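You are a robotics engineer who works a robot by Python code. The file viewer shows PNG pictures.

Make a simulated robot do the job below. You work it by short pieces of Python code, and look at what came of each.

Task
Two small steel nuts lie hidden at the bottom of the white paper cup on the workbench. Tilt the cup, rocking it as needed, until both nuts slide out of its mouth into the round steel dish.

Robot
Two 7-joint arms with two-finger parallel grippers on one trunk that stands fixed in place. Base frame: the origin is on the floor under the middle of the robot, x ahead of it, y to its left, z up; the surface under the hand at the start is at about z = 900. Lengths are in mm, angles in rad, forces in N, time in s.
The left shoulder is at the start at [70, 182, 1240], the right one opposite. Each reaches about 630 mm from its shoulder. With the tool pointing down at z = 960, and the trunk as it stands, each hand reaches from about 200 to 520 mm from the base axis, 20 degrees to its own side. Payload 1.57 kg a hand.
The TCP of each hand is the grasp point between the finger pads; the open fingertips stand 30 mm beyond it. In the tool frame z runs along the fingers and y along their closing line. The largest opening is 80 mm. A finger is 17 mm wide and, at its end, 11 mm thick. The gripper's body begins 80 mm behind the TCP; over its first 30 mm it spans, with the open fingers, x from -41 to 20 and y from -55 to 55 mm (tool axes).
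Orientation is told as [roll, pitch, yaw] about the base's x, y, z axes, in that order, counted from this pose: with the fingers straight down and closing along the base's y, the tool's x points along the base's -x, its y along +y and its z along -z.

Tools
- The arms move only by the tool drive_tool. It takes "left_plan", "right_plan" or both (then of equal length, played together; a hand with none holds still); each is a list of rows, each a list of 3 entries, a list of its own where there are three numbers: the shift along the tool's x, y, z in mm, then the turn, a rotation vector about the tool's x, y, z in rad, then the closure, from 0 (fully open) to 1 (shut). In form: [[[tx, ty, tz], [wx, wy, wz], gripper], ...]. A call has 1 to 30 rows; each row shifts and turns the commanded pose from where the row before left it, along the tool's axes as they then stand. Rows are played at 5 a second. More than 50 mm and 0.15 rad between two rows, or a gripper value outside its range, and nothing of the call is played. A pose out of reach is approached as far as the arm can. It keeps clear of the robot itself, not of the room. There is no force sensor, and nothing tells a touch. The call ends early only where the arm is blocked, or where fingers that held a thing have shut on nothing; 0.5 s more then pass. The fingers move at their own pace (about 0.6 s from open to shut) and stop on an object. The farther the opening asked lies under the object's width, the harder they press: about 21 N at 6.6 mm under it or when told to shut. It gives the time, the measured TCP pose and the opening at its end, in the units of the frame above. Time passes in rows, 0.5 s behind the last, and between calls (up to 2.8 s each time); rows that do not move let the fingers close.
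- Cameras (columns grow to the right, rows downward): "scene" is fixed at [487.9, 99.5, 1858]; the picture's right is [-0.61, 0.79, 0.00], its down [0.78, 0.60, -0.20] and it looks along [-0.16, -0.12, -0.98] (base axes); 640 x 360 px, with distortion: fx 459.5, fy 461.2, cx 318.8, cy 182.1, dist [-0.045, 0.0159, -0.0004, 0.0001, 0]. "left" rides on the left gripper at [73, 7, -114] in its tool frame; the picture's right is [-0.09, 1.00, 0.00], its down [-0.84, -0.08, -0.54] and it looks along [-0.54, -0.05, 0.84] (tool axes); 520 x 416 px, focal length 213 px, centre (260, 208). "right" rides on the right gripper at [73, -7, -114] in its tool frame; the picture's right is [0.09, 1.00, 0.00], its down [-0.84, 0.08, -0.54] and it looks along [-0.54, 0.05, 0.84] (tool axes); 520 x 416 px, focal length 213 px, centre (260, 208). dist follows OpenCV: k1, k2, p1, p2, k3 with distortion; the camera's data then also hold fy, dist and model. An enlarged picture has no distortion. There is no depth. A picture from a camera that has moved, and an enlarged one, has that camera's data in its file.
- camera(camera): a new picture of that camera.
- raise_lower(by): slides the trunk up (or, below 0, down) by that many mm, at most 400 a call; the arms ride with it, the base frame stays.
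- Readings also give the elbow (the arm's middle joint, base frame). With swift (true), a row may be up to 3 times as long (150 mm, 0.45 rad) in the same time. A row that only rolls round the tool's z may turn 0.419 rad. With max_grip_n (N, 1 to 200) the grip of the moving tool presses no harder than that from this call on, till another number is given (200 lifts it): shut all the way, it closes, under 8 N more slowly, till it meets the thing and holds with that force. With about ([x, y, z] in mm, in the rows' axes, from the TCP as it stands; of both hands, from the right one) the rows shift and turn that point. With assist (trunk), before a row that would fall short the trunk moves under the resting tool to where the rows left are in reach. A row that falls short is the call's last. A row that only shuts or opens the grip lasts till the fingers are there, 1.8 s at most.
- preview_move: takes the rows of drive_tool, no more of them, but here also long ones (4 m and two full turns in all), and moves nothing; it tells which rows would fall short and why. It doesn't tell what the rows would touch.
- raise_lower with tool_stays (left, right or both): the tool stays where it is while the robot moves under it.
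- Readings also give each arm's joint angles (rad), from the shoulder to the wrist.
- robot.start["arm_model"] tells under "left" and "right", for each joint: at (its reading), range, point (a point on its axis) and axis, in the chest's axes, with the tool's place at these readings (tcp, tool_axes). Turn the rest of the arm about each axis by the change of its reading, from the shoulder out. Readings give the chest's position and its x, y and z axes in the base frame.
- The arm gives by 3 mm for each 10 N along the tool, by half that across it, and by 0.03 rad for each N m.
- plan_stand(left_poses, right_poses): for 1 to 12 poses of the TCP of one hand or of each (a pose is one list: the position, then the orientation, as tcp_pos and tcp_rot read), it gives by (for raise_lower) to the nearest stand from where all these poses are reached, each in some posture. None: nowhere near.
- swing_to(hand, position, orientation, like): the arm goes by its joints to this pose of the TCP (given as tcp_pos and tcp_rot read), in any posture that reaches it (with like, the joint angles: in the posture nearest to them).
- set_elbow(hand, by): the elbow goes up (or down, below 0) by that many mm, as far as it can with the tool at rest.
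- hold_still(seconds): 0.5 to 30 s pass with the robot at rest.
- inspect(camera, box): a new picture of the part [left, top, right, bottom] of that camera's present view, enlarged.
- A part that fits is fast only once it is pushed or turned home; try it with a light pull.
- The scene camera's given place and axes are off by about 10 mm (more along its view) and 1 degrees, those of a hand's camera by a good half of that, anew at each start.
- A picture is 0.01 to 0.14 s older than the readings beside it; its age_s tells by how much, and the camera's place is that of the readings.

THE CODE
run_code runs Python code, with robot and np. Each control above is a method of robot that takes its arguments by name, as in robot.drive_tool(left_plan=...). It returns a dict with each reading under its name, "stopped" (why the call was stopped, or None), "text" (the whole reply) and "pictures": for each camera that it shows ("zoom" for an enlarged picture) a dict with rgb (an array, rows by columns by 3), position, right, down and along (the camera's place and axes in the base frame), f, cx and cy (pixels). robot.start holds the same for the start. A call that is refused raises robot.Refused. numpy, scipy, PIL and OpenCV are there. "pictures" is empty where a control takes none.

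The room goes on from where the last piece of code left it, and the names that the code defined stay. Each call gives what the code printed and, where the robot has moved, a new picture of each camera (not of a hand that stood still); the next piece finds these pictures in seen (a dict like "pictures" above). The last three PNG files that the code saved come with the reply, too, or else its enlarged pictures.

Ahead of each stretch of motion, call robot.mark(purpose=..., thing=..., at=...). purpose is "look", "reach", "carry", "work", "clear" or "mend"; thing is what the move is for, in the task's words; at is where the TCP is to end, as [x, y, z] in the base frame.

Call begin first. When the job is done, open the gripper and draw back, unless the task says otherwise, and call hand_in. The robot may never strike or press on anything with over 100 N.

Request:
begin()

```text
The code runs in /workdir/runs/start0.
t: 0.0
left_tcp_pos: [375.5, 181.1, 1203.7]
left_tcp_rot: [-0.002, 0.001, 0.001]
left_finger_gap: 80.0
left_joint angles: [2.187, 0.672, -1.717, 1.422, 2.016, -1.873, 0.787]
left_elbow: [224.1, 302.8, 1342.3]
right_tcp_pos: [358.3, -125.6, 1203.3]
right_tcp_rot: [0.001, 0.0, -0.002]
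right_finger_gap: 80.2
right_joint angles: [2.042, 0.546, -1.454, 1.501, -1.173, 1.941, -2.086]
right_elbow: [244.3, -276.3, 1328.6]
trunk travel left (down, up): [-878.0, 62.0]
chest position: [4.2, 0.1, 1239.3]
chest axes: [[1.0, -0.0002, -0.0029], [0.0002, 1.0, -0.0002], [0.0029, 0.0002, 1.0]]
at 0 s; pictures: scene, right, left
```

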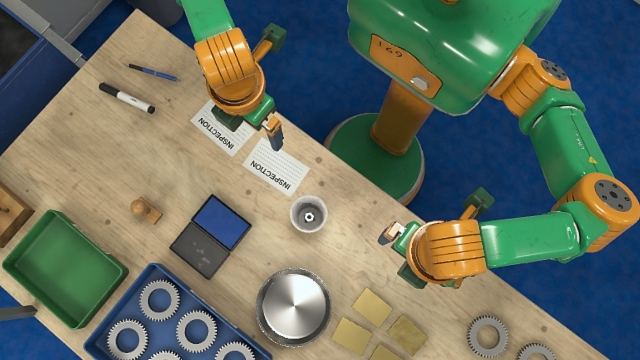

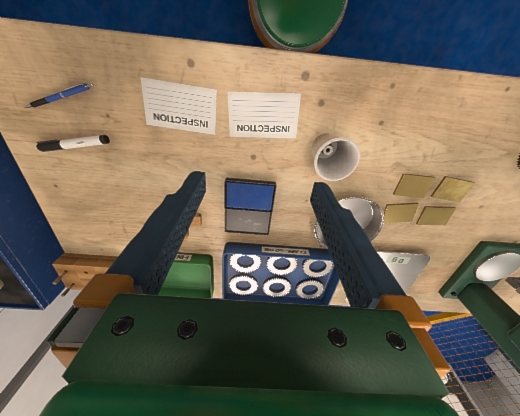

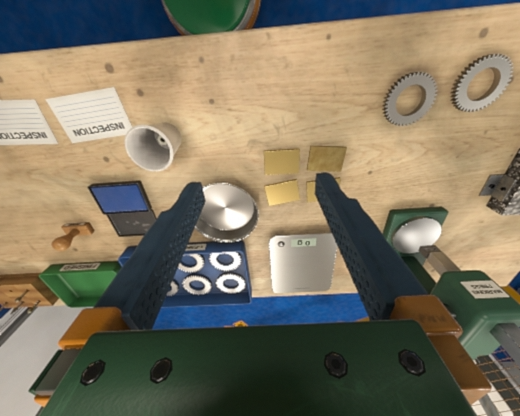

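```python
s=robot.start
print(s.keys())
for k,v in s['pictures'].items():
    print(k,{a:(b if a!='rgb' else b.shape) for a,b in v.items()})
print(s['arm_model'])
z1=robot.inspect(camera='scene',box=[269,185,349,245])
z2=robot.inspect(camera='right',box=[300,125,370,190])
z3=robot.inspect(camera='left',box=[115,110,195,180])
for z in (z1,z2,z3):
    print({a:(b if a!='rgb' else b.shape) for a,b in z['pictures']['zoom'].items()})
print(z1['text'])
```

```text
dict_keys(['stopped', 'text', 't', 'left_tcp_pos', 'left_tcp_rot', 'left_finger_gap', 'left_joint angles', 'left_elbow', 'right_tcp_pos', 'right_tcp_rot', 'right_finger_gap', 'right_joint angles', 'right_elbow', 'trunk travel left (down, up)', 'chest position', 'chest axes', 'pictures', 'arm_model'])
scene {'position': array([ 487.9,   99.5, 1858. ]), 'right': array([-0.6089,  0.7932,  0.    ]), 'down': array([ 0.7767,  0.5963, -0.2028]), 'along': array([-0.1608, -0.1235, -0.9792]), 'f': 459.5, 'cx': 318.8, 'cy': 182.1, 'fy': 461.2, 'dist': array([-0.045 ,  0.0159, -0.0004,  0.0001,  0.    ]), 'model': 'radial', 'age_s': 0.033, 'rgb': (360, 640, 3)}
right {'position': array([ 286.1, -132.3, 1317.1]), 'right': array([-0.0909,  0.9959,  0.0013]), 'down': array([0.8365, 0.0757, 0.5428]), 'along': array([ 0.5405,  0.0504, -0.8399]), 'f': 213.4, 'cx': 260.0, 'cy': 208.0, 'age_s': 0.033, 'rgb': (416, 520, 3)}
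left {'position': array([ 302.9,  187. , 1317.1]), 'right': array([ 0.0891,  0.9961, -0.0019]), 'down': array([ 0.8375, -0.0739,  0.5414]), 'along': array([ 0.5391, -0.0498, -0.8407]), 'f': 213.4, 'cx': 260.0, 'cy': 208.0, 'age_s': 0.043, 'rgb': (416, 520, 3)}
{'left': {'at': [2.18637, 0.67178, -1.7174, 1.42314, 2.01673, -1.87309, 0.78749], 'range': [[-1.15192, 2.96706], [-0.40143, 2.56563], [-2.56563, 2.56563], [0.03491, 2.51327], [-2.86234, 2.86234], [-2.00713, 2.00713], [-3.00197, 3.00197]], 'point': [[66.4, 129.5, 0.0], [66.4, 181.7, 0.0], [108.2, 222.5, 29.8], [218.8, 300.3, 104.5], [274.5, 273.1, 133.3], [366.9, 180.6, 174.6], [367.2, 180.6, 119.6]], 'axis': [[0.0, -1.0, -0.0002], [-0.5797, -0.0002, 0.8148], [-0.6378, -0.6222, -0.4539], [0.4995, 0.1145, -0.8587], [-0.6737, 0.6745, -0.3019], [-0.7068, -0.7074, -0.0032], [-0.0054, 0.0008, 1.0]], 'slides': [False, False, False, False, False, False, False], 'tcp': [368.0, 180.5, -35.4], 'tool_axes': [[-1.0, -0.0026, -0.0054], [-0.0026, 1.0, -0.0009], [0.0054, -0.0008, -1.0]]}, 'right': {'at': [2.04256, 0.54664, -1.45403, 1.50151, -1.17234, 1.94046, -2.08567], 'range': [[-1.15192, 2.96706], [-0.40143, 2.56563], [-2.56563, 2.56563], [0.03491, 2.51327], [-2.86234, 2.86234], [-2.00713, 2.00713], [-3.00197, 3.00197]], 'point': [[66.4, -130.1, 0.0], [66.4, -182.3, 0.0], [116.2, -216.4, 25.5], [241.5, -276.9, 92.8], [287.3, -237.5, 124.6], [350.1, -126.5, 174.8], [350.4, -126.4, 119.8]], 'axis': [[0.0, -1.0, -0.0002], [0.4571, 0.0002, -0.8894], [0.7598, -0.52, 0.3903], [-0.5078, -0.0997, 0.8557], [0.4577, 0.8103, 0.366], [-0.8697, 0.4936, -0.0052], [0.0069, 0.0018, -1.0]], 'slides': [False, False, False, False, False, False, False], 'tcp': [351.5, -126.1, -35.2], 'tool_axes': [[-1.0, 0.0013, -0.0069], [0.0013, 1.0, 0.0018], [0.0069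, 0.0018, -1.0]]}}
{'position': array([ 487.9,   99.5, 1858. ]), 'right': array([-0.6089,  0.7932,  0.    ]), 'down': array([ 0.7767,  0.5963, -0.2028]), 'along': array([-0.1608, -0.1235, -0.9792]), 'f': 2751.0, 'cx': 378.5, 'cy': -17.5, 'age_s': 0.033, 'rgb': (358, 640, 3)}
{'position': array([ 286.1, -132.3, 1317.1]), 'right': array([-0.0909,  0.9959,  0.0013]), 'down': array([0.8365, 0.0757, 0.5428]), 'along': array([ 0.5405,  0.0504, -0.8399]), 'f': 1365.7, 'cx': -220.0, 'cy': 531.2, 'age_s': 0.033, 'rgb': (416, 520, 3)}
{'position': array([ 302.9,  187. , 1317.1]), 'right': array([ 0.0891,  0.9961, -0.0019]), 'down': array([ 0.8375, -0.0739,  0.5414]), 'along': array([ 0.5391, -0.0498, -0.8407]), 'f': 1268.1, 'cx': 884.0, 'cy': 582.4, 'age_s': 0.043, 'rgb': (416, 520, 3)}
5.99 times; it has an f, cx and cy of its own
at 0 s; pictures: 002_zoom.png, 003_zoom.png, 004_zoom.png
```

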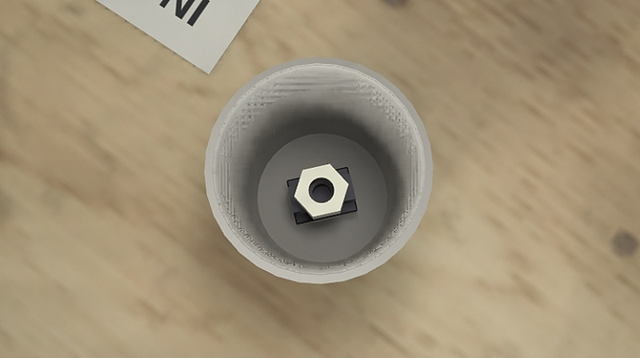

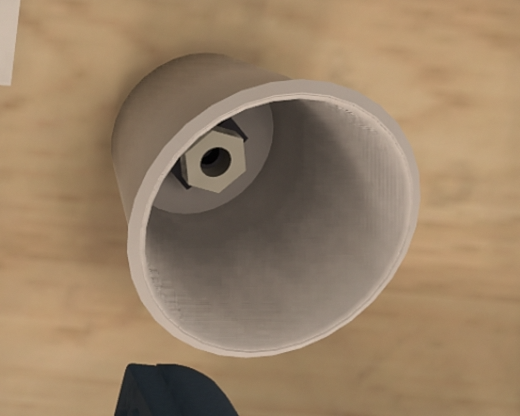

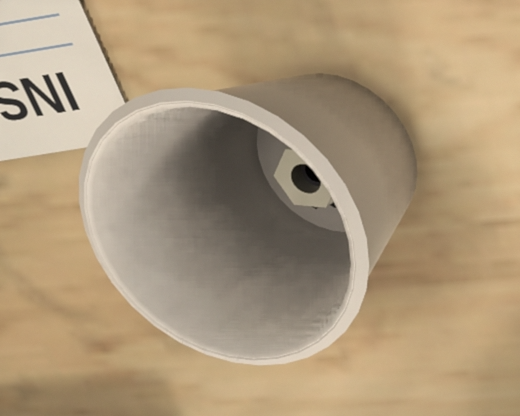

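```python
Z1,Z2,Z3=[z['pictures']['zoom'] for z in (z1,z2,z3)]
d1=robot.inspect(camera='scene',box=[233,260,353,355])['pictures']['zoom']
d2=robot.inspect(camera='right',box=[305,185,395,260])['pictures']['zoom']
d3=robot.inspect(camera='left',box=[180,170,275,250])['pictures']['zoom']
for z in (d1,d2,d3):
    print({a:(b if a!='rgb' else b.shape) for a,b in z.items()})
```

```text
{'position': array([ 487.9,   99.5, 1858. ]), 'right': array([-0.6089,  0.7932,  0.    ]), 'down': array([ 0.7767,  0.5963, -0.2028]), 'along': array([-0.1608, -0.1235, -0.9792]), 'f': 1716.1, 'cx': 417.0, 'cy': -290.3, 'age_s': 0.033, 'rgb': (358, 640, 3)}
{'position': array([ 286.1, -132.3, 1317.1]), 'right': array([-0.0909,  0.9959,  0.0013]), 'down': array([0.8365, 0.0757, 0.5428]), 'along': array([ 0.5405,  0.0504, -0.8399]), 'f': 1183.6, 'cx': -239.2, 'cy': 127.6, 'age_s': 0.033, 'rgb': (416, 520, 3)}
{'position': array([ 302.9,  187. , 1317.1]), 'right': array([ 0.0891,  0.9961, -0.0019]), 'down': array([ 0.8375, -0.0739,  0.5414]), 'along': array([ 0.5391, -0.0498, -0.8407]), 'f': 1109.6, 'cx': 429.0, 'cy': 197.6, 'age_s': 0.043, 'rgb': (416, 520, 3)}
at 0 s; pictures: 005_zoom.png, 006_zoom.png, 007_zoom.png
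```

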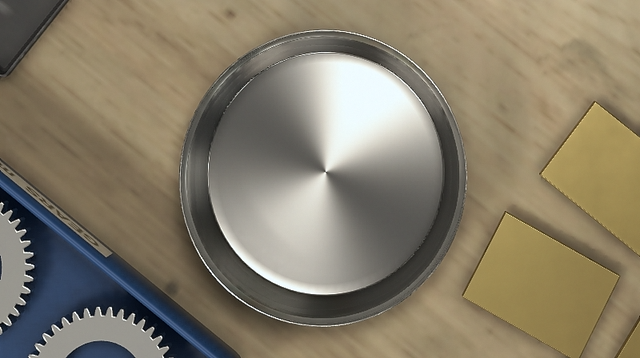

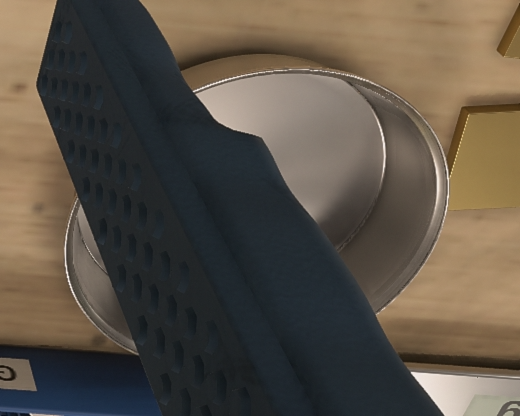

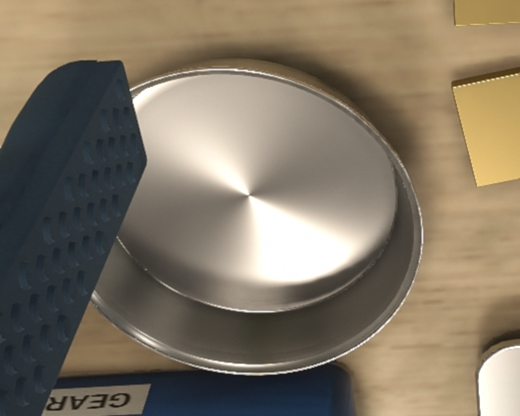

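```python
from scipy.optimize import least_squares
from scipy.spatial.transform import Rotation as Rot
def ray(c,u,v):
    d=c['along']+c['right']*(u-c['cx'])/c['f']+c['down']*(v-c['cy'])/c.get('fy',c['f'])
    return np.array(c['position']),d/np.linalg.norm(d)
def onz(c,u,v,z):
    p,d=ray(c,u,v); return p+d*(z-p[2])/d[2]
def proj(c,P):
    q=np.array(P)-c['position']; return np.array([c['cx']+c['f']*(q@c['right'])/(q@c['along']), c['cy']+c.get('fy',c['f'])*(q@c['down'])/(q@c['along'])])
def tri(obs):
    A=np.zeros((3,3));b=np.zeros(3)
    for c,u,v in obs:
        p,d=ray(c,u,v);M=np.eye(3)-np.outer(d,d);A+=M;b+=M@p
    X=np.linalg.solve(A,b)
    return X,[np.linalg.norm(np.cross(X-ray(c,u,v)[0],ray(c,u,v)[1])) for c,u,v in obs]
print('nut',tri([(Z1,321,190.5),(Z2,216,162),(Z3,306,178)]))
print('nut hands',tri([(Z2,216,162),(Z3,306,178)]))
print('dish centre',tri([(d1,326,172),(d3,249,195)]))
rim={0:[(205,172),(433,172),(319,58),(319,284)],
 1:[(300,80),(420,190),(245,357),(127,250),(175,140),(385,110),(150,320),(375,295)],
 2:[(80,200),(180,88),(367,275),(255,365),(300,135),(140,315),(110,113),(337,337)]}
def fit(cams,pts,x0,use=(0,1,2)):
    def res(x):
        r=[]
        for i in use:
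            for u,v in pts[i]:
                P=onz(cams[i],u,v,x[2]); r.append(np.linalg.norm(P[:2]-x[:2])-x[3])
        return r
    o=least_squares(res,x0);return o.x.round(1),np.round(o.fun,1)
print(fit([Z1,Z2,Z3],rim,[400,10,1000,38]))
print(fit([Z1,Z2,Z3],rim,[400,10,1000,38],(1,2)))
dr={0:[(180,180),(467,180),(322,30),(322,327)],1:[(449,190),(290,68),(65,255),(380,313),(135,353),(400,100)],2:[(423,245),(225,68),(270,374),(95,300),(135,88),(370,125),(380,335)]}
print(fit([d1,d2,d3],dr,[550,100,930,70]))
print(fit([d1,d2,d3],dr,[550,100,930,70],(1,2)))
base={1:[(112,140),(205,53),(150,70),(125,100)],2:[(416,170),(325,74),(385,102),(408,140)]}
print(fit([Z1,Z2,Z3],base,[400,10,900,28],(1,2)))
inner={0:[(258,197),(387,197),(322,133),(322,262)],1:[(273,125),(185,213),(245,186)],2:[(257,140),(345,231),(280,198)]}
print(fit([Z1,Z2,Z3],inner,[400,10,900,28],(1,2)))
print(fit([Z1,Z2,Z3],inner,[400,10,900,28]))
S=s['pictures']
print('paper corner',tri([(S['right'],297,138),(S['left'],133,133)]), tri([(S['right'],301,94),(S['left'],114,88)]), tri([(S['right'],228,92),(S['left'],46,99)]))
```

```text
nut (array([398.58504886,   5.86523709, 925.190686  ]), [np.float64(7.079786272834782), np.float64(0.8698706935685319), np.float64(7.710264124978292)])
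nut hands (array([394.26888664,   3.58126287, 931.70833195]), [np.float64(3.2134971102529977), np.float64(3.2134971102531376)])
dish centre (array([559.64868665,  89.60386706, 907.75233014]), [np.float64(5.899692120371184), np.float64(5.899692120371163)])
(array([396.8,   4.5, 982.1,  37.1]), array([  0.2,   1.8, -10.8,   9.6,  -1.6,  -0.8,   0.9,  -0.1,  -1.9,
        -1.5,   1.5,  -0.4,   4.2,   4.8,  -4.2,  -3.8,   1. ,   0.8,
         5.8,  -5.6]))
(array([394. ,   2.8, 985.6,  36.5]), array([-3.1, -0.9,  2.6,  0.4, -2.7, -2.5,  2.7,  0.7,  0.4,  3.2, -0.1,
       -2.5,  2.4, -1.4,  2.7, -1.8]))
(array([558. ,  90.6, 941.9,  74.8]), array([-1.9,  1.1, -6.7,  5.2,  0.1, -0.5, -0.4,  2.7,  1.2, -1.7, -4.7,
        3.9, -1.7,  2.1,  5.3, -1.1, -3. ]))
(array([553.5,  88. , 946.9,  74.3]), array([-1. , -1.7, -0.2,  2.4,  1.7, -3. , -1. ,  2.6, -1.2, -1.7,  2.3,
        0.7, -0. ]))
(array([394.6,   5.9, 923. ,  30.5]), array([ 0.5, -3.8,  0.4,  0.9, -2. ,  1.6,  2.4, -0.1]))
(array([394.3,   4.1, 909.5,  23. ]), array([-1.5,  3.2,  1.3,  1.4, -3.4, -1. ]))
(array([399.6,   5.9, 901.2,  24. ]), array([-1.6, -0. , -7. ,  4.2, -0.5, -0.1, -0.3,  7.3, -5.2,  3.1]))
paper corner (array([381.19287937, -54.02486155, 915.78703273]), [np.float64(3.5303435154768503), np.float64(3.5303435154767793)]) (array([309.52484539, -59.35068232, 909.30217864]), [np.float64(4.076664998503058), np.float64(4.07666499850295)]) (array([ 316.2570322 , -181.86403667,  911.19027387]), [np.float64(5.3956365456354645), np.float64(5.395636545635531)])
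at 0 s; pictures: none, as the robot has not moved
```

```python
import cv2
from PIL import Image
def ortho(cams,x0,x1,y0,y1,z,res=0.7):
    xs=np.arange(x1,x0,-res); ys=np.arange(y1,y0,-res)
    X,Y=np.meshgrid(xs,ys,indexing='ij')
    out=np.zeros(X.shape+(3,),np.uint8)
    for c in cams:
        q=np.stack([X,Y,np.full_like(X,z)],-1)-c['position']
        a=q@c['along']
        u=(c['cx']+c['f']*(q@c['right'])/a).astype(np.float32); v=(c['cy']+c['f']*(q@c['down'])/a).astype(np.float32)
        im=cv2.remap(c['rgb'],u,v,cv2.INTER_LINEAR)
        h,w=c['rgb'].shape[:2]
        m=(u>1)&(u<w-2)&(v>1)&(v<h-2)&(a>0)
        out[m]=im[m]
    return out
def tiles(cam,W,H,nx,ny,x0=0,y0=0):
    L=[]
    w=(W-x0)/nx;h=(H-y0)/ny
    for i in range(nx):
        for j in range(ny):
            L.append(robot.inspect(camera=cam,box=[int(max(0,x0+i*w-3)),int(max(0,y0+j*h-3)),int(min(W,x0+(i+1)*w+3)),int(min(H,y0+(j+1)*h+3))])['pictures']['zoom'])
    return L
TS=tiles('scene',640,360,3,3); TR=tiles('right',520,280,3,2); TL=tiles('left',520,280,3,2)
OB=(220,720,-350,450)
OS,OR,OL=[ortho(T,*OB,900) for T in (TS,TR,TL)]
Image.fromarray(OS).save('os.png');Image.fromarray(OR).save('or.png');Image.fromarray(OL).save('ol.png')
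```

```text
at 0 s; pictures: os.png, or.png, ol.png
```

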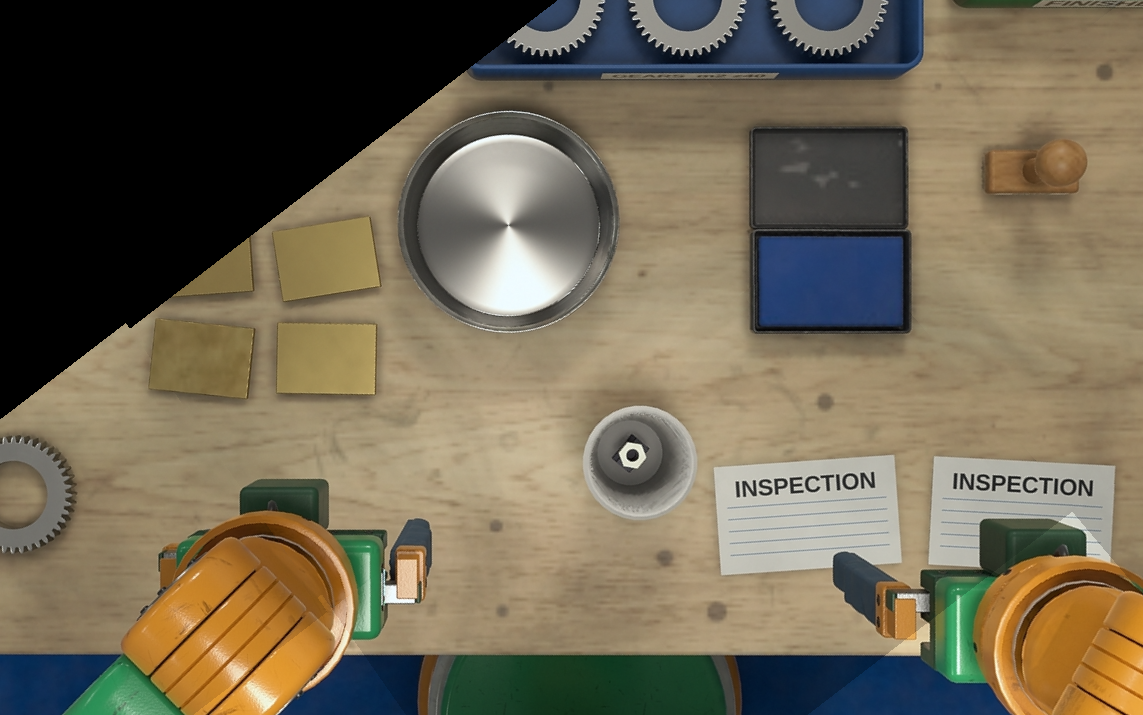

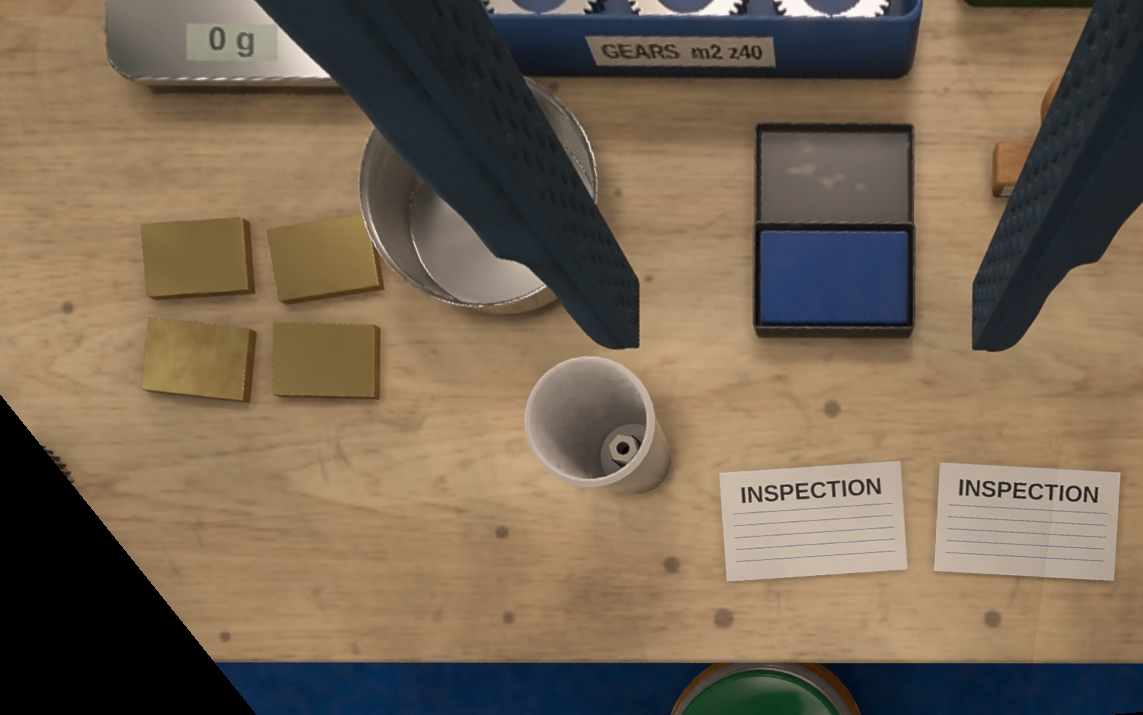

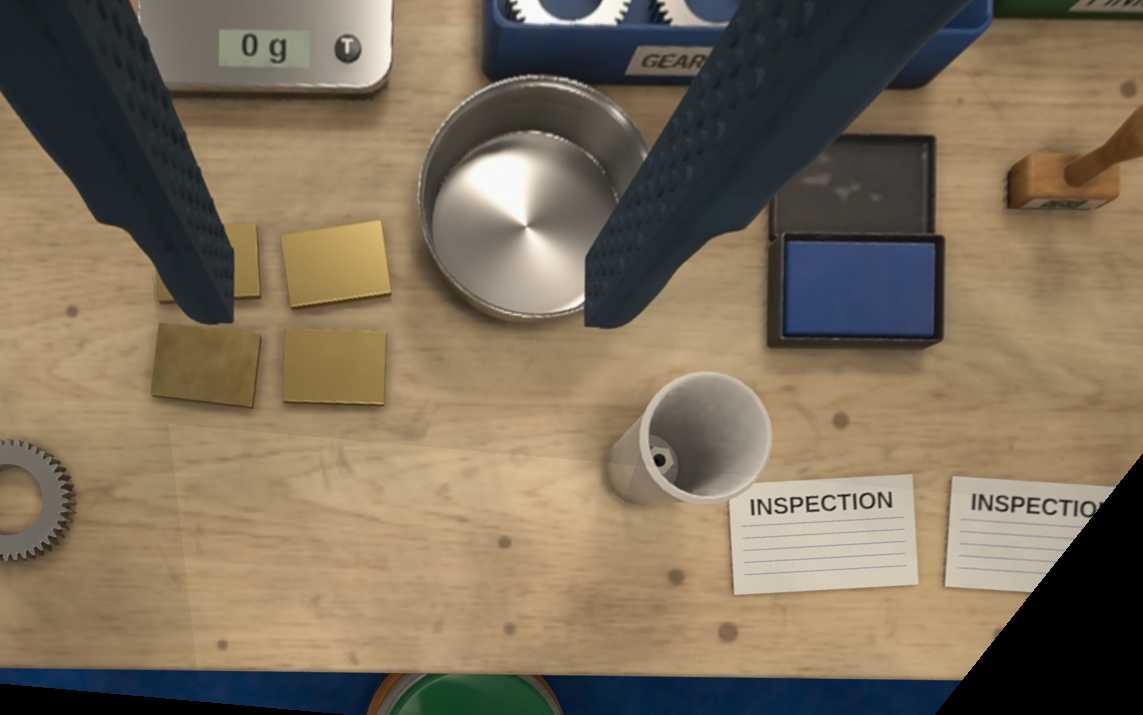

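```python
def o2w(u,v): return np.array([720-0.7*v,450-0.7*u,900.])
F=[((496,525.5),(502,532.5),(504.5,542)),((665,558),(671.5,565),(676,577)),((717,611),(724,618),(728,632)),((502,610.5),(508.5,618),(509.5,629)),
((825,402),(832,408.5),(841,420.5)),((894,455.5),(900.5,461),(912,474.5)),((901,563),(907.5,569.5),(918,584)),((721,575),(727,581),(734,594.5)),
((934,456.5),(940,463),(952,476.5)),((1105,72),None,(1129,89)),(None,(67,308),(72,311)),(None,(225,636.5),(222.5,645)),((1115,466),(1120.5,472.5),None),((642,273),(649,279),None),(None,(934,571),(945,586))]
C0=[S['scene'],S['right'],S['left']]
def corr(c,p):
    R=Rot.from_rotvec(p[3:]).as_matrix(); d=dict(c); d['position']=c['position']+p[:3]
    for k in('right','down','along'): d[k]=R@c[k]
    return d
def resid(x):
    P=x[:18].reshape(3,6); zt=x[18]; r=[]
    for f in F:
        pts=[]
        for i,o in enumerate(f):
            if o is None: continue
            d=Rot.from_rotvec(P[i,3:]).apply(o2w(*o)-C0[i]['position']); p=C0[i]['position']+P[i,:3]
            pts.append((p+d*(zt-p[2])/d[2])[:2])
        pts=np.array(pts); r+=list((pts-pts.mean(0)).ravel()/0.5)
    for cams,pts,y in(([Z1,Z2,Z3],rim,x[19:23]),([d1,d2,d3],dr,x[23:27])):
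        for i in range(3):
            c=corr(cams[i],P[i])
            for u,v in pts[i]: r.append((np.linalg.norm(onz(c,u,v,y[2])[:2]-y[:2])-y[3])/0.8)
    r+=list(P[0,:3]/[7,7,12])+list(P[0,3:]/0.012)
    for i in(1,2): r+=list(P[i,:3]/3.5)+list(P[i,3:]/0.007)
    r.append((zt-900)/4)
    return np.array(r)
o=least_squares(resid,np.r_[np.zeros(18),900,396,5,985,37,558,90,940,75],x_scale='jac')
PC=o.x[:18].reshape(3,6);print(PC.round(3));print(o.x[18:].round(1),np.sqrt(np.mean(o.fun**2)))
print(np.sqrt(np.diag(np.linalg.inv(o.jac.T@o.jac)))[18:].round(1))
ZZ=[corr(c,p) for c,p in zip([Z1,Z2,Z3],PC)]
print('base',fit(ZZ,base,[400,10,900,28],(1,2)));print('inner',fit(ZZ,inner,[400,10,900,28]))
print('nut',tri([(ZZ[0],321,190.5),(ZZ[1],216,162),(ZZ[2],306,178)]))
print('dishc',tri([(corr(d1,PC[0]),326,172),(corr(d3,PC[2]),249,195)]))
for i in (1,2): print([np.linalg.norm(onz(ZZ[i],u,v,o.x[18])[:2]-o.x[19:21]).round(1) for u,v in base[i]])
Image.fromarray(Z1['rgb'][130:260,250:400]).resize((900,780),Image.BICUBIC).save('n.png')
```

```text
[[-5.2140e+00 -1.0594e+01  7.6880e+00  7.0000e-03  1.0000e-03 -4.0000e-03]
 [-8.8900e-01  2.2770e+00  3.5740e+00 -5.0000e-03  7.0000e-03 -4.0000e-03]
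 [ 2.1920e+00  3.7200e-01 -4.5540e+00  2.0000e-03 -4.0000e-03  9.0000e-03]]
[900.4 396.5   5.7 981.3  36.8 556.5  90.9 942.6  74.7] 0.5812097292630968
[3.3 2.7 2.5 2.9 0.3 3.4 2.8 3.2 0.7]
base (array([396.3,   5.6, 899.2,  24.2]), array([-0. , -0.1,  0.3, -0.2,  0.3, -0. ,  0.2, -0.5]))
inner (array([396.5,   5.9, 905.3,  22.7]), array([-0.2,  0. , -0.1,  0.1,  0.1,  0.2, -0.3,  0. , -0. ,  0.1]))
nut (array([396.63542577,   6.00481156, 926.4778886 ]), [np.float64(0.272094627875155), np.float64(0.10641748035466286), np.float64(0.2678477722739825)])
dishc (array([555.75837817,  90.37785222, 913.73765964]), [np.float64(0.28458289443106183), np.float64(0.28458289443107765)])
[np.float64(24.5), np.float64(24.5), np.float64(25.2), np.float64(24.6)]
[np.float64(24.7), np.float64(24.6), np.float64(24.9), np.float64(24.1)]
at 0 s; pictures: n.png
```

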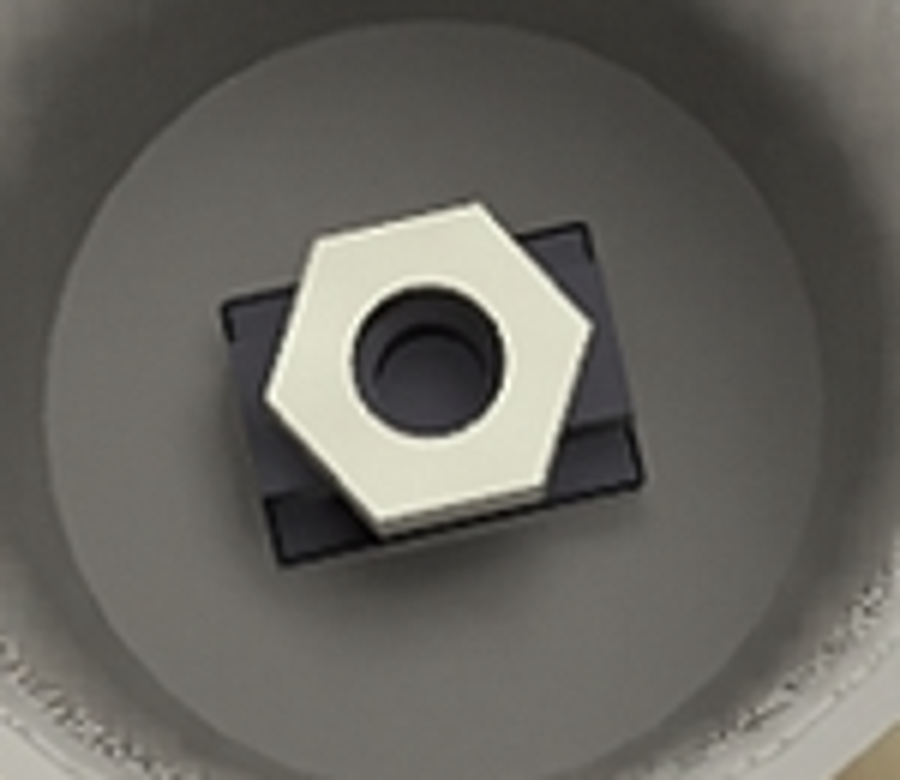

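```python
CUP=np.array([396.5,5.7]);DISH=np.array([556.3,90.7])
R0=Rot.from_matrix(np.diag([-1.,1,-1]))
def rpy2R(r): return Rot.from_euler('xyz',r)*R0
def R2rpy(R): return (R*R0.inv()).as_euler('xyz')
def ori(psi,a,th=0):
    p,a,t=np.radians([psi,a,th])
    z=np.array([np.cos(a)*np.cos(p),np.cos(a)*np.sin(p),-np.sin(a)]);x=np.array([np.sin(a)*np.cos(p),np.sin(a)*np.sin(p),np.cos(a)])
    return Rot.from_matrix(np.c_[x,np.cross(z,x),z])*Rot.from_rotvec([0,0,t])
def pose(r,h='right'): return np.array(r[h+'_tcp_pos'],float),rpy2R(r[h+'_tcp_rot'])
def rows(start,poses,g):
    p,R=start;out=[]
    for i,(q,Q) in enumerate(poses):
        out.append([[float(v) for v in R.inv().apply(q-p)],[float(v) for v in (R.inv()*Q).as_rotvec()],float(g[i] if hasattr(g,'__len__') else g)]);p,R=q,Q
    return out
def ease(n,k=3):
    v=np.array([min(1,(i+1)/(k+1),(n-i)/(k+1)) for i in range(n)]);return np.cumsum(v)/v.sum()
def slerp(A,B,t): return A*Rot.from_rotvec((A.inv()*B).as_rotvec()*t)
def line(A,B,n,k=3): return [(A[0]+(B[0]-A[0])*t,slerp(A[1],B[1],t)) for t in ease(n,k)]
def lim(rw): return max(np.linalg.norm(r[0]) for r in rw),max(np.linalg.norm(r[1]) for r in rw),len(rw)
PSI,A=52,20
hd=np.array([np.cos(np.radians(PSI)),np.sin(np.radians(PSI)),0])
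G=(np.r_[CUP,945.],ori(PSI,A)); PRE=(G[0]-80*hd+[0,0,22],G[1])
st=pose(s)
app=line(st,PRE,21)
print(lim(rows(st,app,0)))
for sg in (1,-1):
    side=sg*np.array([hd[1],-hd[0],0])
    rest=[G,(G[0]+[0,0,65],G[1]),(np.r_[DISH,1010]-55*side,ori(PSI,A,sg*40)),(np.r_[DISH,1002]-50*side,ori(PSI,A,sg*90)),(np.r_[DISH,997]-25*side,ori(PSI,A,sg*135)),(np.r_[DISH,997]-10*side,ori(PSI,12,sg*165))]
    r=robot.preview_move(right_plan=rows(st,app+rest,0));print(sg,r['text'])
```

```text
(np.float64(13.678311113241318), np.float64(0.13360399420102903), 21)
1 every row is in reach
-1 right hand would fall short: row 24, 25, 26, 27 (row 24: the arm is stretched; short by 24.0 mm and 0.087 rad; the last pose is in reach with the trunk moved by -150.0 mm; with assist the robot looks for a place from which the rows are in reach)
at 0 s; pictures: scene
```

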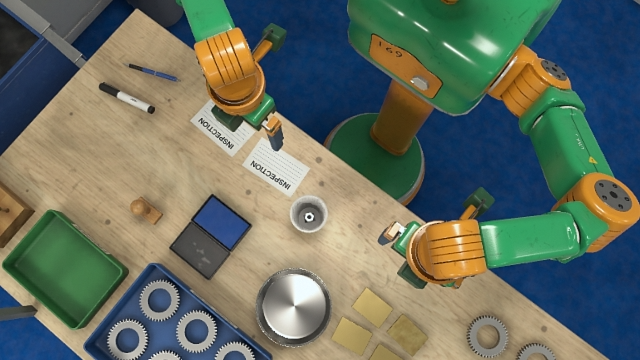

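```python
PSI,A=48,20
hd=np.array([np.cos(np.radians(PSI)),np.sin(np.radians(PSI)),0])
G=(np.r_[CUP,945.],ori(PSI,A)); PRE=(G[0]-80*hd+[0,0,20],G[1])
app=line(st,PRE,21)
rw=rows(st,app,0);print(lim(rw))
pv=robot.preview_move(right_plan=rows(st,app+[G],0));print(pv['text'])
if 'every row' in pv['text']:
    robot.mark(purpose='reach',thing='white paper cup',at=[float(v) for v in G[0]])
    r=robot.drive_tool(right_plan=rw);print(r['text']);print(PRE[0],R2rpy(PRE[1]))
```

```text
(np.float64(13.853745230605615), np.float64(0.13667239294266428), 21)
every row is in reach
t: 5.3
left_tcp_pos: [375.3, 181.1, 1203.7]
left_tcp_rot: [-0.002, 0.003, 0.001]
left_finger_gap: 80.0
left_joint angles: [2.183, 0.668, -1.717, 1.415, 2.016, -1.873, 0.782]
left_elbow: [221.3, 298.5, 1345.4]
right_tcp_pos: [341.4, -54.0, 964.6]
right_tcp_rot: [0.004, 1.219, -2.298]
right_finger_gap: 80.2
right_joint angles: [-0.134, 0.859, -0.654, 2.114, -2.567, 0.202, -0.031]
right_elbow: [68.9, -340.4, 1085.7]
right joints allow a turn about the tool's z of: [4.189, -3.316]
trunk travel left (down, up): [-878.0, 62.0]
chest position: [1.6, 0.1, 1241.2]
chest axes: [[1.0, 0.0, -0.002], [0.0, 1.0, 0.0], [0.002, 0.0, 1.0]]
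[342.96955149 -53.75158604 965.        ] [ 4.44089210e-16  1.22173048e+00 -2.30383461e+00]
at 5 s; pictures: scene, right
```

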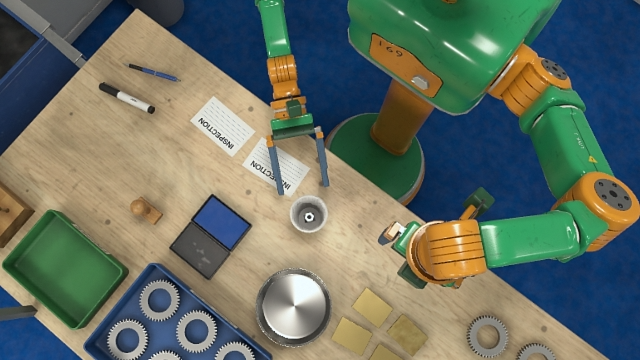

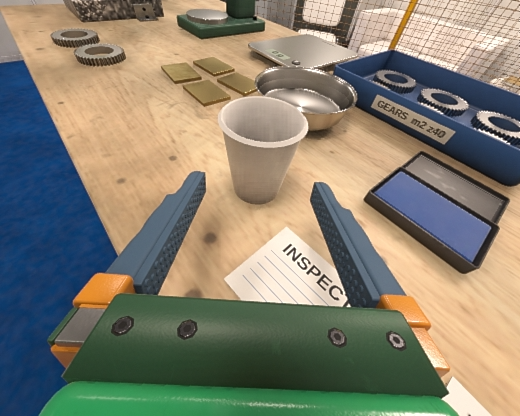

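```python
Rs=pose(s)[1]
PT=np.r_[Rs.inv().apply(PC[1,:3]),Rs.inv().apply(PC[1,3:])]
def corrR(c,R): return corr(c,np.r_[R.apply(PT[:3]),R.apply(PT[3:])])
def circ(c,r,z): return [np.array([c[0]+r*np.cos(t),c[1]+r*np.sin(t),z]) for t in np.linspace(0,2*np.pi,48)]
def draw(c,pts,name,k=2):
    im=cv2.resize(c['rgb'],None,fx=k,fy=k,interpolation=cv2.INTER_CUBIC)
    for P in pts:
        u=(proj(c,P)+.5)*k;cv2.circle(im,(int(u[0]),int(u[1])),2,(255,0,0),-1)
    Image.fromarray(im).save(name)
p,R=pose(r)
pts=circ(CUP,36.8,981.3)+circ(CUP,24.5,900.4)+circ(DISH,74.7,942.6)+[p+R.apply([x,y,30]) for x in(-8.5,0,8.5) for y in(-40,40)]
za=robot.inspect(camera='right',box=[170,55,370,215])['pictures']['zoom']
zb=robot.inspect(camera='scene',box=[220,100,380,245])['pictures']['zoom']
draw(corrR(za,R),pts,'a.png');draw(corr(zb,PC[0]),pts,'b.png')
```

```text
at 5 s; pictures: a.png, b.png
```

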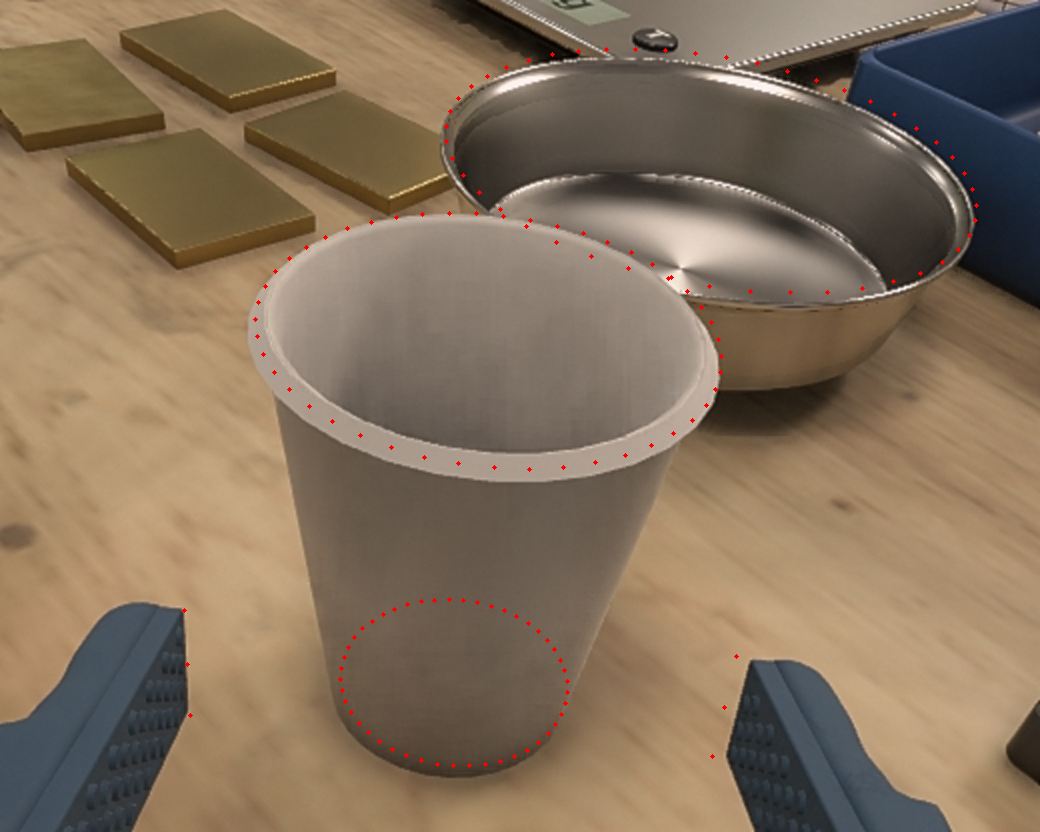

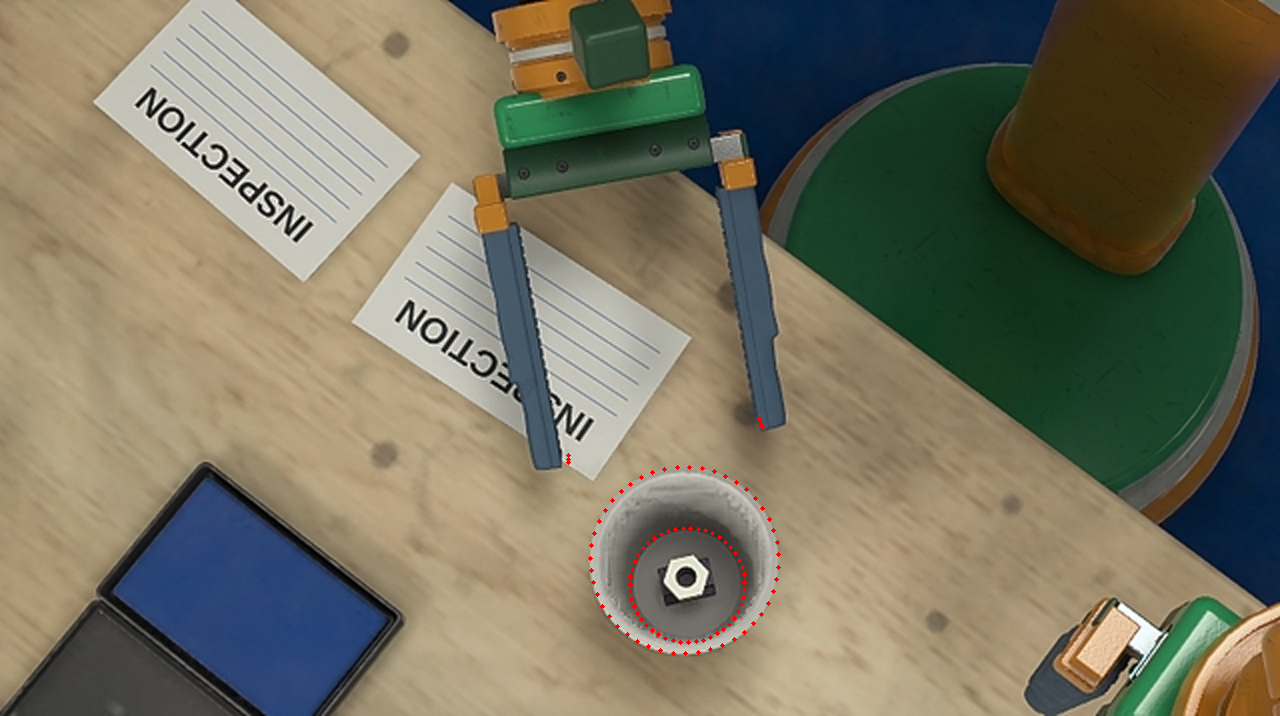

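```python
side=np.array([hd[1],-hd[0],0])
G=(np.r_[CUP,944.]-1.3*side-1*hd,ori(PSI,A))
cur=pose(r)
path=line(cur,G,6,2)
r=robot.drive_tool(right_plan=rows(cur,path,0)+[[[0,0,0],[0,0,0],1.0]],max_grip_n=6);print(r['text']);print(G[0])
```

```text
t: 8.8
left_tcp_pos: [374.1, 182.4, 1203.4]
left_tcp_rot: [-0.002, 0.003, 0.001]
left_finger_gap: 80.0
left_joint angles: [2.183, 0.67, -1.717, 1.417, 2.016, -1.873, 0.784]
left_elbow: [221.3, 298.5, 1345.4]
right_tcp_pos: [396.7, 6.0, 944.2]
right_tcp_rot: [0.002, 1.231, -2.3]
right_finger_gap: 59.6
right_joint angles: [0.161, 0.534, -0.819, 1.782, -2.55, 0.267, -0.12]
right_elbow: [119.0, -279.6, 1047.4]
right joints allow a turn about the tool's z of: [2.793, -3.316]
trunk travel left (down, up): [-878.0, 62.0]
chest position: [2.0, 1.7, 1240.6]
chest axes: [[1.0, 0.0, -0.0019], [0.0, 1.0, -0.0005], [0.0019, 0.0005, 1.0]]
[394.86478112   5.82672496 944.        ]
at 9 s; pictures: scene, right
```

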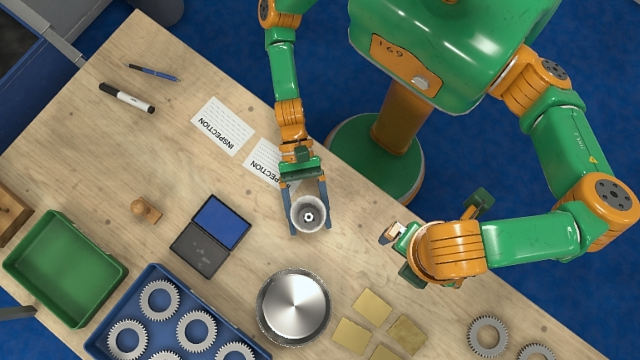

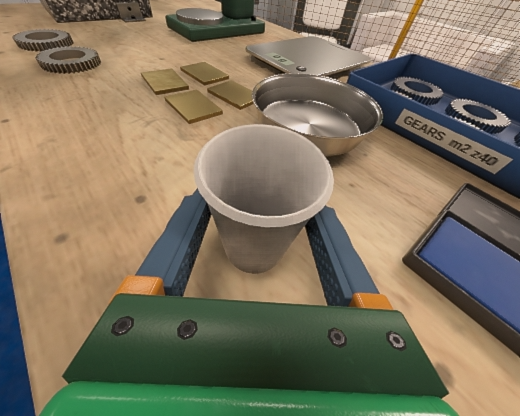

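```python
GP=pose(r)
def box(x,y,z,n=6): return np.array([[a,b,c] for a in np.linspace(*x,n) for b in np.linspace(*y,n) for c in np.linspace(*z,3*n)])
toT=lambda P: GP[1].inv().apply(np.array(P)-GP[0])
CC=CUP-1.3*side-1*hd if False else CUP-1.0*side[:2]-1*hd[:2]
cupT=toT(sum([circ(CC,24.5+(z-900)*0.125,z) for z in np.linspace(900,980,17)],[])+circ(CC,37,981))
lipT=toT([np.array([CC[0]+33*np.cos(t),CC[1]+33*np.sin(t),981]) for t in np.linspace(0,2*np.pi,720)]); axT=GP[1].inv().apply([0,0,1])
parts={'cup':cupT,'fing':np.vstack([box((-9,9),(30,44),(-15,30)),box((-9,9),(-44,-30),(-15,30)),box((-12,12),(30,48),(-80,-15)),box((-12,12),(-48,-30),(-80,-15))]),'body':box((-41,25),(-55,55),(-150,-80),10),'cam':box((40,100),(-28,15),(-145,-100))}
DRZ=942
def clear(p,R):
    o={}
    for k,v in parts.items():
        W=p+R.apply(v);rr=np.linalg.norm(W[:,:2]-DISH,axis=1)
        prof=np.array([[64+11*t,905+(DRZ-905)*t] for t in np.linspace(0,1,12)]+[[x,913] for x in np.linspace(0,64,12)])
        d=np.min(np.hypot(rr[:,None]-prof[:,0],W[:,2:3]-prof[:,1]))
        o[k]=int(d)
    return o
def info(p,R):
    ax=R.apply(axT);L=p+R.apply(lipT);l=L[np.argmin(L[:,2])]
    w=p+R.apply([0,0,-210])
    return f"tcp {p.round()} tilt {np.degrees(np.arccos(ax[2])):.0f} dir {np.degrees(np.arctan2(ax[1],ax[0])):.0f} lip {(l-np.r_[DISH,0]).round()} wr {np.linalg.norm(w-[70,-182,1240]):.0f} {clear(p,R)}"
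def pourpose(psi,b,th,back,z):
    R=ori(psi,b,th);ax=R.apply(axT);h=ax[:2]/np.linalg.norm(ax[:2]);L=R.apply(lipT);l=L[np.argmin(L[:,2])]
    return np.r_[DISH-back*h,z]-l,R
K=[(42,20,60,26,990),(42,18,80,22,968),(42,16,100,18,955),(42,15,120,16,945),(42,14,140,12,940),(42,12,160,8,940)]
for k in K: print(k,info(*pourpose(*k)))
print(robot.preview_move(right_plan=rows(GP,[(GP[0]+[0,0,50],GP[1])]+[pourpose(*k) for k in K],1))['text'])
```

```text
(42, 20, 60, 26, 990) tcp [519. 155. 996.] tilt 56 dir -59 lip [-14.  22. 990.] wr 403 {'cup': 19, 'fing': 10, 'body': 37, 'cam': 95}
(42, 18, 80, 22, 968) tcp [528. 150. 989.] tilt 75 dir -64 lip [-10.  20. 968.] wr 412 {'cup': 16, 'fing': 0, 'body': 24, 'cam': 70}
(42, 16, 100, 18, 955) tcp [539. 140. 989.] tilt 94 dir -69 lip [ -6.  17. 955.] wr 417 {'cup': 22, 'fing': 1, 'body': 13, 'cam': 48}
(42, 15, 120, 16, 945) tcp [548. 128. 988.] tilt 112 dir -77 lip [ -4.  16. 945.] wr 420 {'cup': 28, 'fing': 5, 'body': 12, 'cam': 29}
(42, 14, 140, 12, 940) tcp [556. 112. 987.] tilt 128 dir -87 lip [ -1.  12. 940.] wr 421 {'cup': 24, 'fing': 17, 'body': 17, 'cam': 26}
(42, 12, 160, 8, 940) tcp [558.  96. 988.] tilt 143 dir -106 lip [  2.   8. 940.] wr 419 {'cup': 24, 'fing': 30, 'body': 29, 'cam': 32}
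right hand would fall short: row 2 (row 2: the arm would meet the robot's body; short by 33.0 mm and 0.192 rad; another posture of the arm reaches the last pose; with assist the robot looks for a place from which the rows are in reach)
at 9 s; pictures: scene
```

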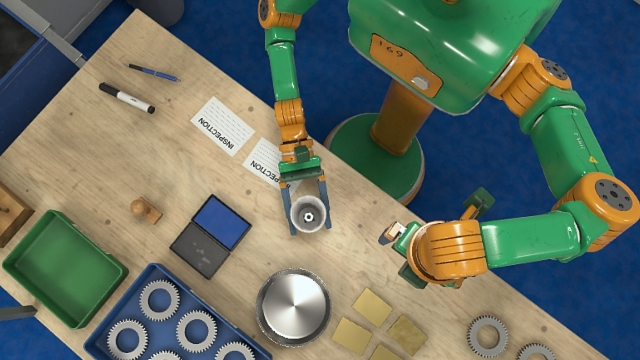

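```python
from scipy.interpolate import PchipInterpolator as PI
def spline(keys):
    k=np.array(keys,float);f=PI(k[:,0],k[:,1:]);return [(v[:3],ori(*v[3:])) for v in f(np.arange(k[0,0]+1,k[-1,0]+.5))]
for psi in (46,52,58):
    keys=[[0,*GP[0],48.2,19.5,0],[1,GP[0][0]+1,GP[0][1]+1,965,48.2,19.5,0],[3,425,35,1003,49,20,5],[6,503,108,1008,psi,20,40],[8,520,121,1004,psi,20,70],[11,530,120,1001,psi,19,100],[14,540,113,996,psi,18,125],[17,547,102,992,psi,17,150],[19,548,92,992,psi,14,165]]
    P=spline(keys)
    print(psi,robot.preview_move(right_plan=rows(GP,P,1))['text'])
    if psi==52:
        for q in P: print(info(*q))
```

```text
46 every row is in reach
52 every row is in reach
tcp [398.   7. 965.] tilt 0 dir -3 lip [-127.  -85. 1002.] wr 286 {'cup': 78, 'fing': 66, 'body': 175, 'cam': 201}
tcp [407.  17. 988.] tilt 1 dir -31 lip [-121.  -91. 1024.] wr 279 {'cup': 68, 'fing': 61, 'body': 169, 'cam': 201}
tcp [ 425.   35. 1003.] tilt 5 dir -35 lip [-104.  -77. 1037.] wr 288 {'cup': 49, 'fing': 49, 'body': 151, 'cam': 190}
tcp [ 450.   59. 1006.] tilt 12 dir -40 lip [ -77.  -57. 1035.] wr 314 {'cup': 25, 'fing': 36, 'body': 118, 'cam': 166}
tcp [ 481.   89. 1007.] tilt 24 dir -42 lip [ -43.  -33. 1028.] wr 350 {'cup': 15, 'fing': 40, 'body': 80, 'cam': 140}
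tcp [ 503.  108. 1008.] tilt 38 dir -44 lip [ -20.  -17. 1018.] wr 375 {'cup': 18, 'fing': 39, 'body': 56, 'cam': 124}
tcp [ 513.  117. 1006.] tilt 52 dir -47 lip [ -11.  -10. 1004.] wr 388 {'cup': 19, 'fing': 34, 'body': 49, 'cam': 110}
tcp [ 520.  121. 1004.] tilt 65 dir -51 lip [ -8.  -7. 990.] wr 396 {'cup': 22, 'fing': 29, 'body': 45, 'cam': 97}
tcp [ 524.  121. 1003.] tilt 76 dir -54 lip [ -7.  -6. 981.] wr 400 {'cup': 28, 'fing': 27, 'body': 42, 'cam': 88}
tcp [ 527.  121. 1002.] tilt 84 dir -57 lip [ -8.  -4. 974.] wr 403 {'cup': 32, 'fing': 22, 'body': 37, 'cam': 80}
tcp [ 530.  120. 1001.] tilt 93 dir -60 lip [ -9.  -2. 968.] wr 405 {'cup': 35, 'fing': 18, 'body': 33, 'cam': 70}
tcp [533. 119. 999.] tilt 100 dir -63 lip [-10.   0. 962.] wr 409 {'cup': 38, 'fing': 16, 'body': 31, 'cam': 60}
tcp [537. 116. 998.] tilt 107 dir -66 lip [-10.   1. 957.] wr 412 {'cup': 39, 'fing': 16, 'body': 29, 'cam': 51}
tcp [540. 113. 996.] tilt 114 dir -70 lip [-10.   3. 952.] wr 414 {'cup': 35, 'fing': 18, 'body': 29, 'cam': 45}
tcp [543. 110. 994.] tilt 121 dir -75 lip [-10.   4. 948.] wr 416 {'cup': 32, 'fing': 20, 'body': 30, 'cam': 41}
tcp [545. 106. 993.] tilt 127 dir -81 lip [ -9.   5. 945.] wr 418 {'cup': 29, 'fing': 22, 'body': 33, 'cam': 39}
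tcp [547. 102. 992.] tilt 133 dir -88 lip [ -9.   6. 944.] wr 419 {'cup': 28, 'fing': 25, 'body': 36, 'cam': 40}
tcp [548.  97. 992.] tilt 138 dir -95 lip [ -9.   6. 944.] wr 419 {'cup': 28, 'fing': 28, 'body': 40, 'cam': 41}
tcp [548.  92. 992.] tilt 143 dir -104 lip [ -7.   4. 944.] wr 420 {'cup': 28, 'fing': 32, 'body': 42, 'cam': 43}
58 right hand would fall short: row 15, 16, 17, 18, 19 (row 15: the arm is stretched; short by 6.0 mm and 0.14 rad; the last pose is in reach with the trunk moved by -150.0 mm; with assist the robot looks for a place from which the rows are in reach)
at 9 s; pictures: scene
```

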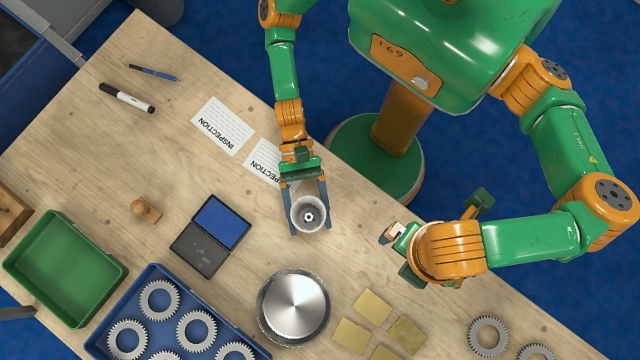

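```python
psi=46
keys=[[0,*GP[0],48.2,19.5,0],[1,GP[0][0],GP[0][1],955,48.2,19.5,0],[3,408,17,995,48,20,2],[5,445,55,1012,47.5,20,13],[8,496,104,1012,46.5,20,37],[11,516,119,1007,psi,20,61],[12,518,120,1006,psi,20,66]]
P=spline(keys);rw=rows(GP,P,1);print(lim(rw))
for q in P: print(info(*q))
pk=[[0,518,120,1006,psi,20,66],[5,528,121,1000,psi,19,98],[11,537,115,995,psi,18,122],[17,542,107,991,psi,17,144]]
pv=robot.preview_move(right_plan=rows(GP,P+spline(pk),1));print(pv['text'])
if 'every row' in pv['text']:
    robot.mark(purpose='carry',thing='white paper cup',at=[518,120,1006])
    r=robot.drive_tool(right_plan=rw);print(r['text'])
    robot.inspect(camera='scene',box=[233,245,373,355]);robot.inspect(camera='left',box=[160,160,290,265])
```

```text
(np.float64(30.249838607142888), np.float64(0.14908101378996222), 12)
tcp [397.   6. 955.] tilt 0 dir -3 lip [-128.  -86.  992.] wr 293 {'cup': 78, 'fing': 65, 'body': 173, 'cam': 198}
tcp [400.   9. 975.] tilt 1 dir -16 lip [-126.  -91. 1012.] wr 281 {'cup': 76, 'fing': 66, 'body': 175, 'cam': 203}
tcp [408.  17. 995.] tilt 2 dir -27 lip [-119.  -90. 1031.] wr 274 {'cup': 69, 'fing': 64, 'body': 172, 'cam': 205}
tcp [ 424.   34. 1006.] tilt 6 dir -38 lip [-105.  -80. 1040.] wr 283 {'cup': 51, 'fing': 53, 'body': 154, 'cam': 194}
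tcp [ 445.   55. 1012.] tilt 12 dir -42 lip [ -83.  -63. 1041.] wr 302 {'cup': 34, 'fing': 42, 'body': 129, 'cam': 177}
tcp [ 464.   74. 1012.] tilt 19 dir -45 lip [ -63.  -48. 1036.] wr 323 {'cup': 22, 'fing': 41, 'body': 105, 'cam': 159}
tcp [ 482.   92. 1012.] tilt 27 dir -47 lip [ -44.  -33. 1030.] wr 344 {'cup': 19, 'fing': 43, 'body': 83, 'cam': 143}
tcp [ 496.  104. 1012.] tilt 35 dir -49 lip [ -30.  -23. 1024.] wr 359 {'cup': 21, 'fing': 40, 'body': 68, 'cam': 133}
tcp [ 505.  111. 1011.] tilt 43 dir -51 lip [ -22.  -18. 1016.] wr 369 {'cup': 21, 'fing': 38, 'body': 60, 'cam': 124}
tcp [ 512.  116. 1009.] tilt 51 dir -53 lip [ -16.  -14. 1008.] wr 378 {'cup': 21, 'fing': 35, 'body': 55, 'cam': 115}
tcp [ 516.  119. 1007.] tilt 57 dir -55 lip [ -13.  -12. 1000.] wr 383 {'cup': 21, 'fing': 32, 'body': 51, 'cam': 107}
tcp [ 518.  120. 1006.] tilt 62 dir -56 lip [-13. -11. 995.] wr 385 {'cup': 22, 'fing': 30, 'body': 50, 'cam': 103}
every row is in reach
t: 12.3
left_tcp_pos: [374.6, 182.9, 1203.2]
left_tcp_rot: [-0.002, 0.003, 0.001]
left_finger_gap: 80.0
left_joint angles: [2.185, 0.672, -1.717, 1.422, 2.018, -1.873, 0.787]
left_elbow: [224.9, 299.5, 1342.3]
right_tcp_pos: [518.1, 120.7, 1006.7]
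right_tcp_rot: [-1.181, 0.391, 2.521]
right_finger_gap: 53.4
right_joint angles: [0.593, -0.197, -0.534, 1.098, -2.567, 0.538, 0.696]
right_elbow: [205.1, -129.1, 1075.8]
right joints allow a turn about the tool's z of: [0.175, -4.887]
trunk travel left (down, up): [-878.0, 62.0]
chest position: [3.6, 1.3, 1241.8]
chest axes: [[1.0, 0.0, -0.0031], [0.0, 1.0, -0.0012], [0.0031, 0.0012, 1.0]]
at 12 s; pictures: scene, right, 047_zoom.png, 048_zoom.png
```

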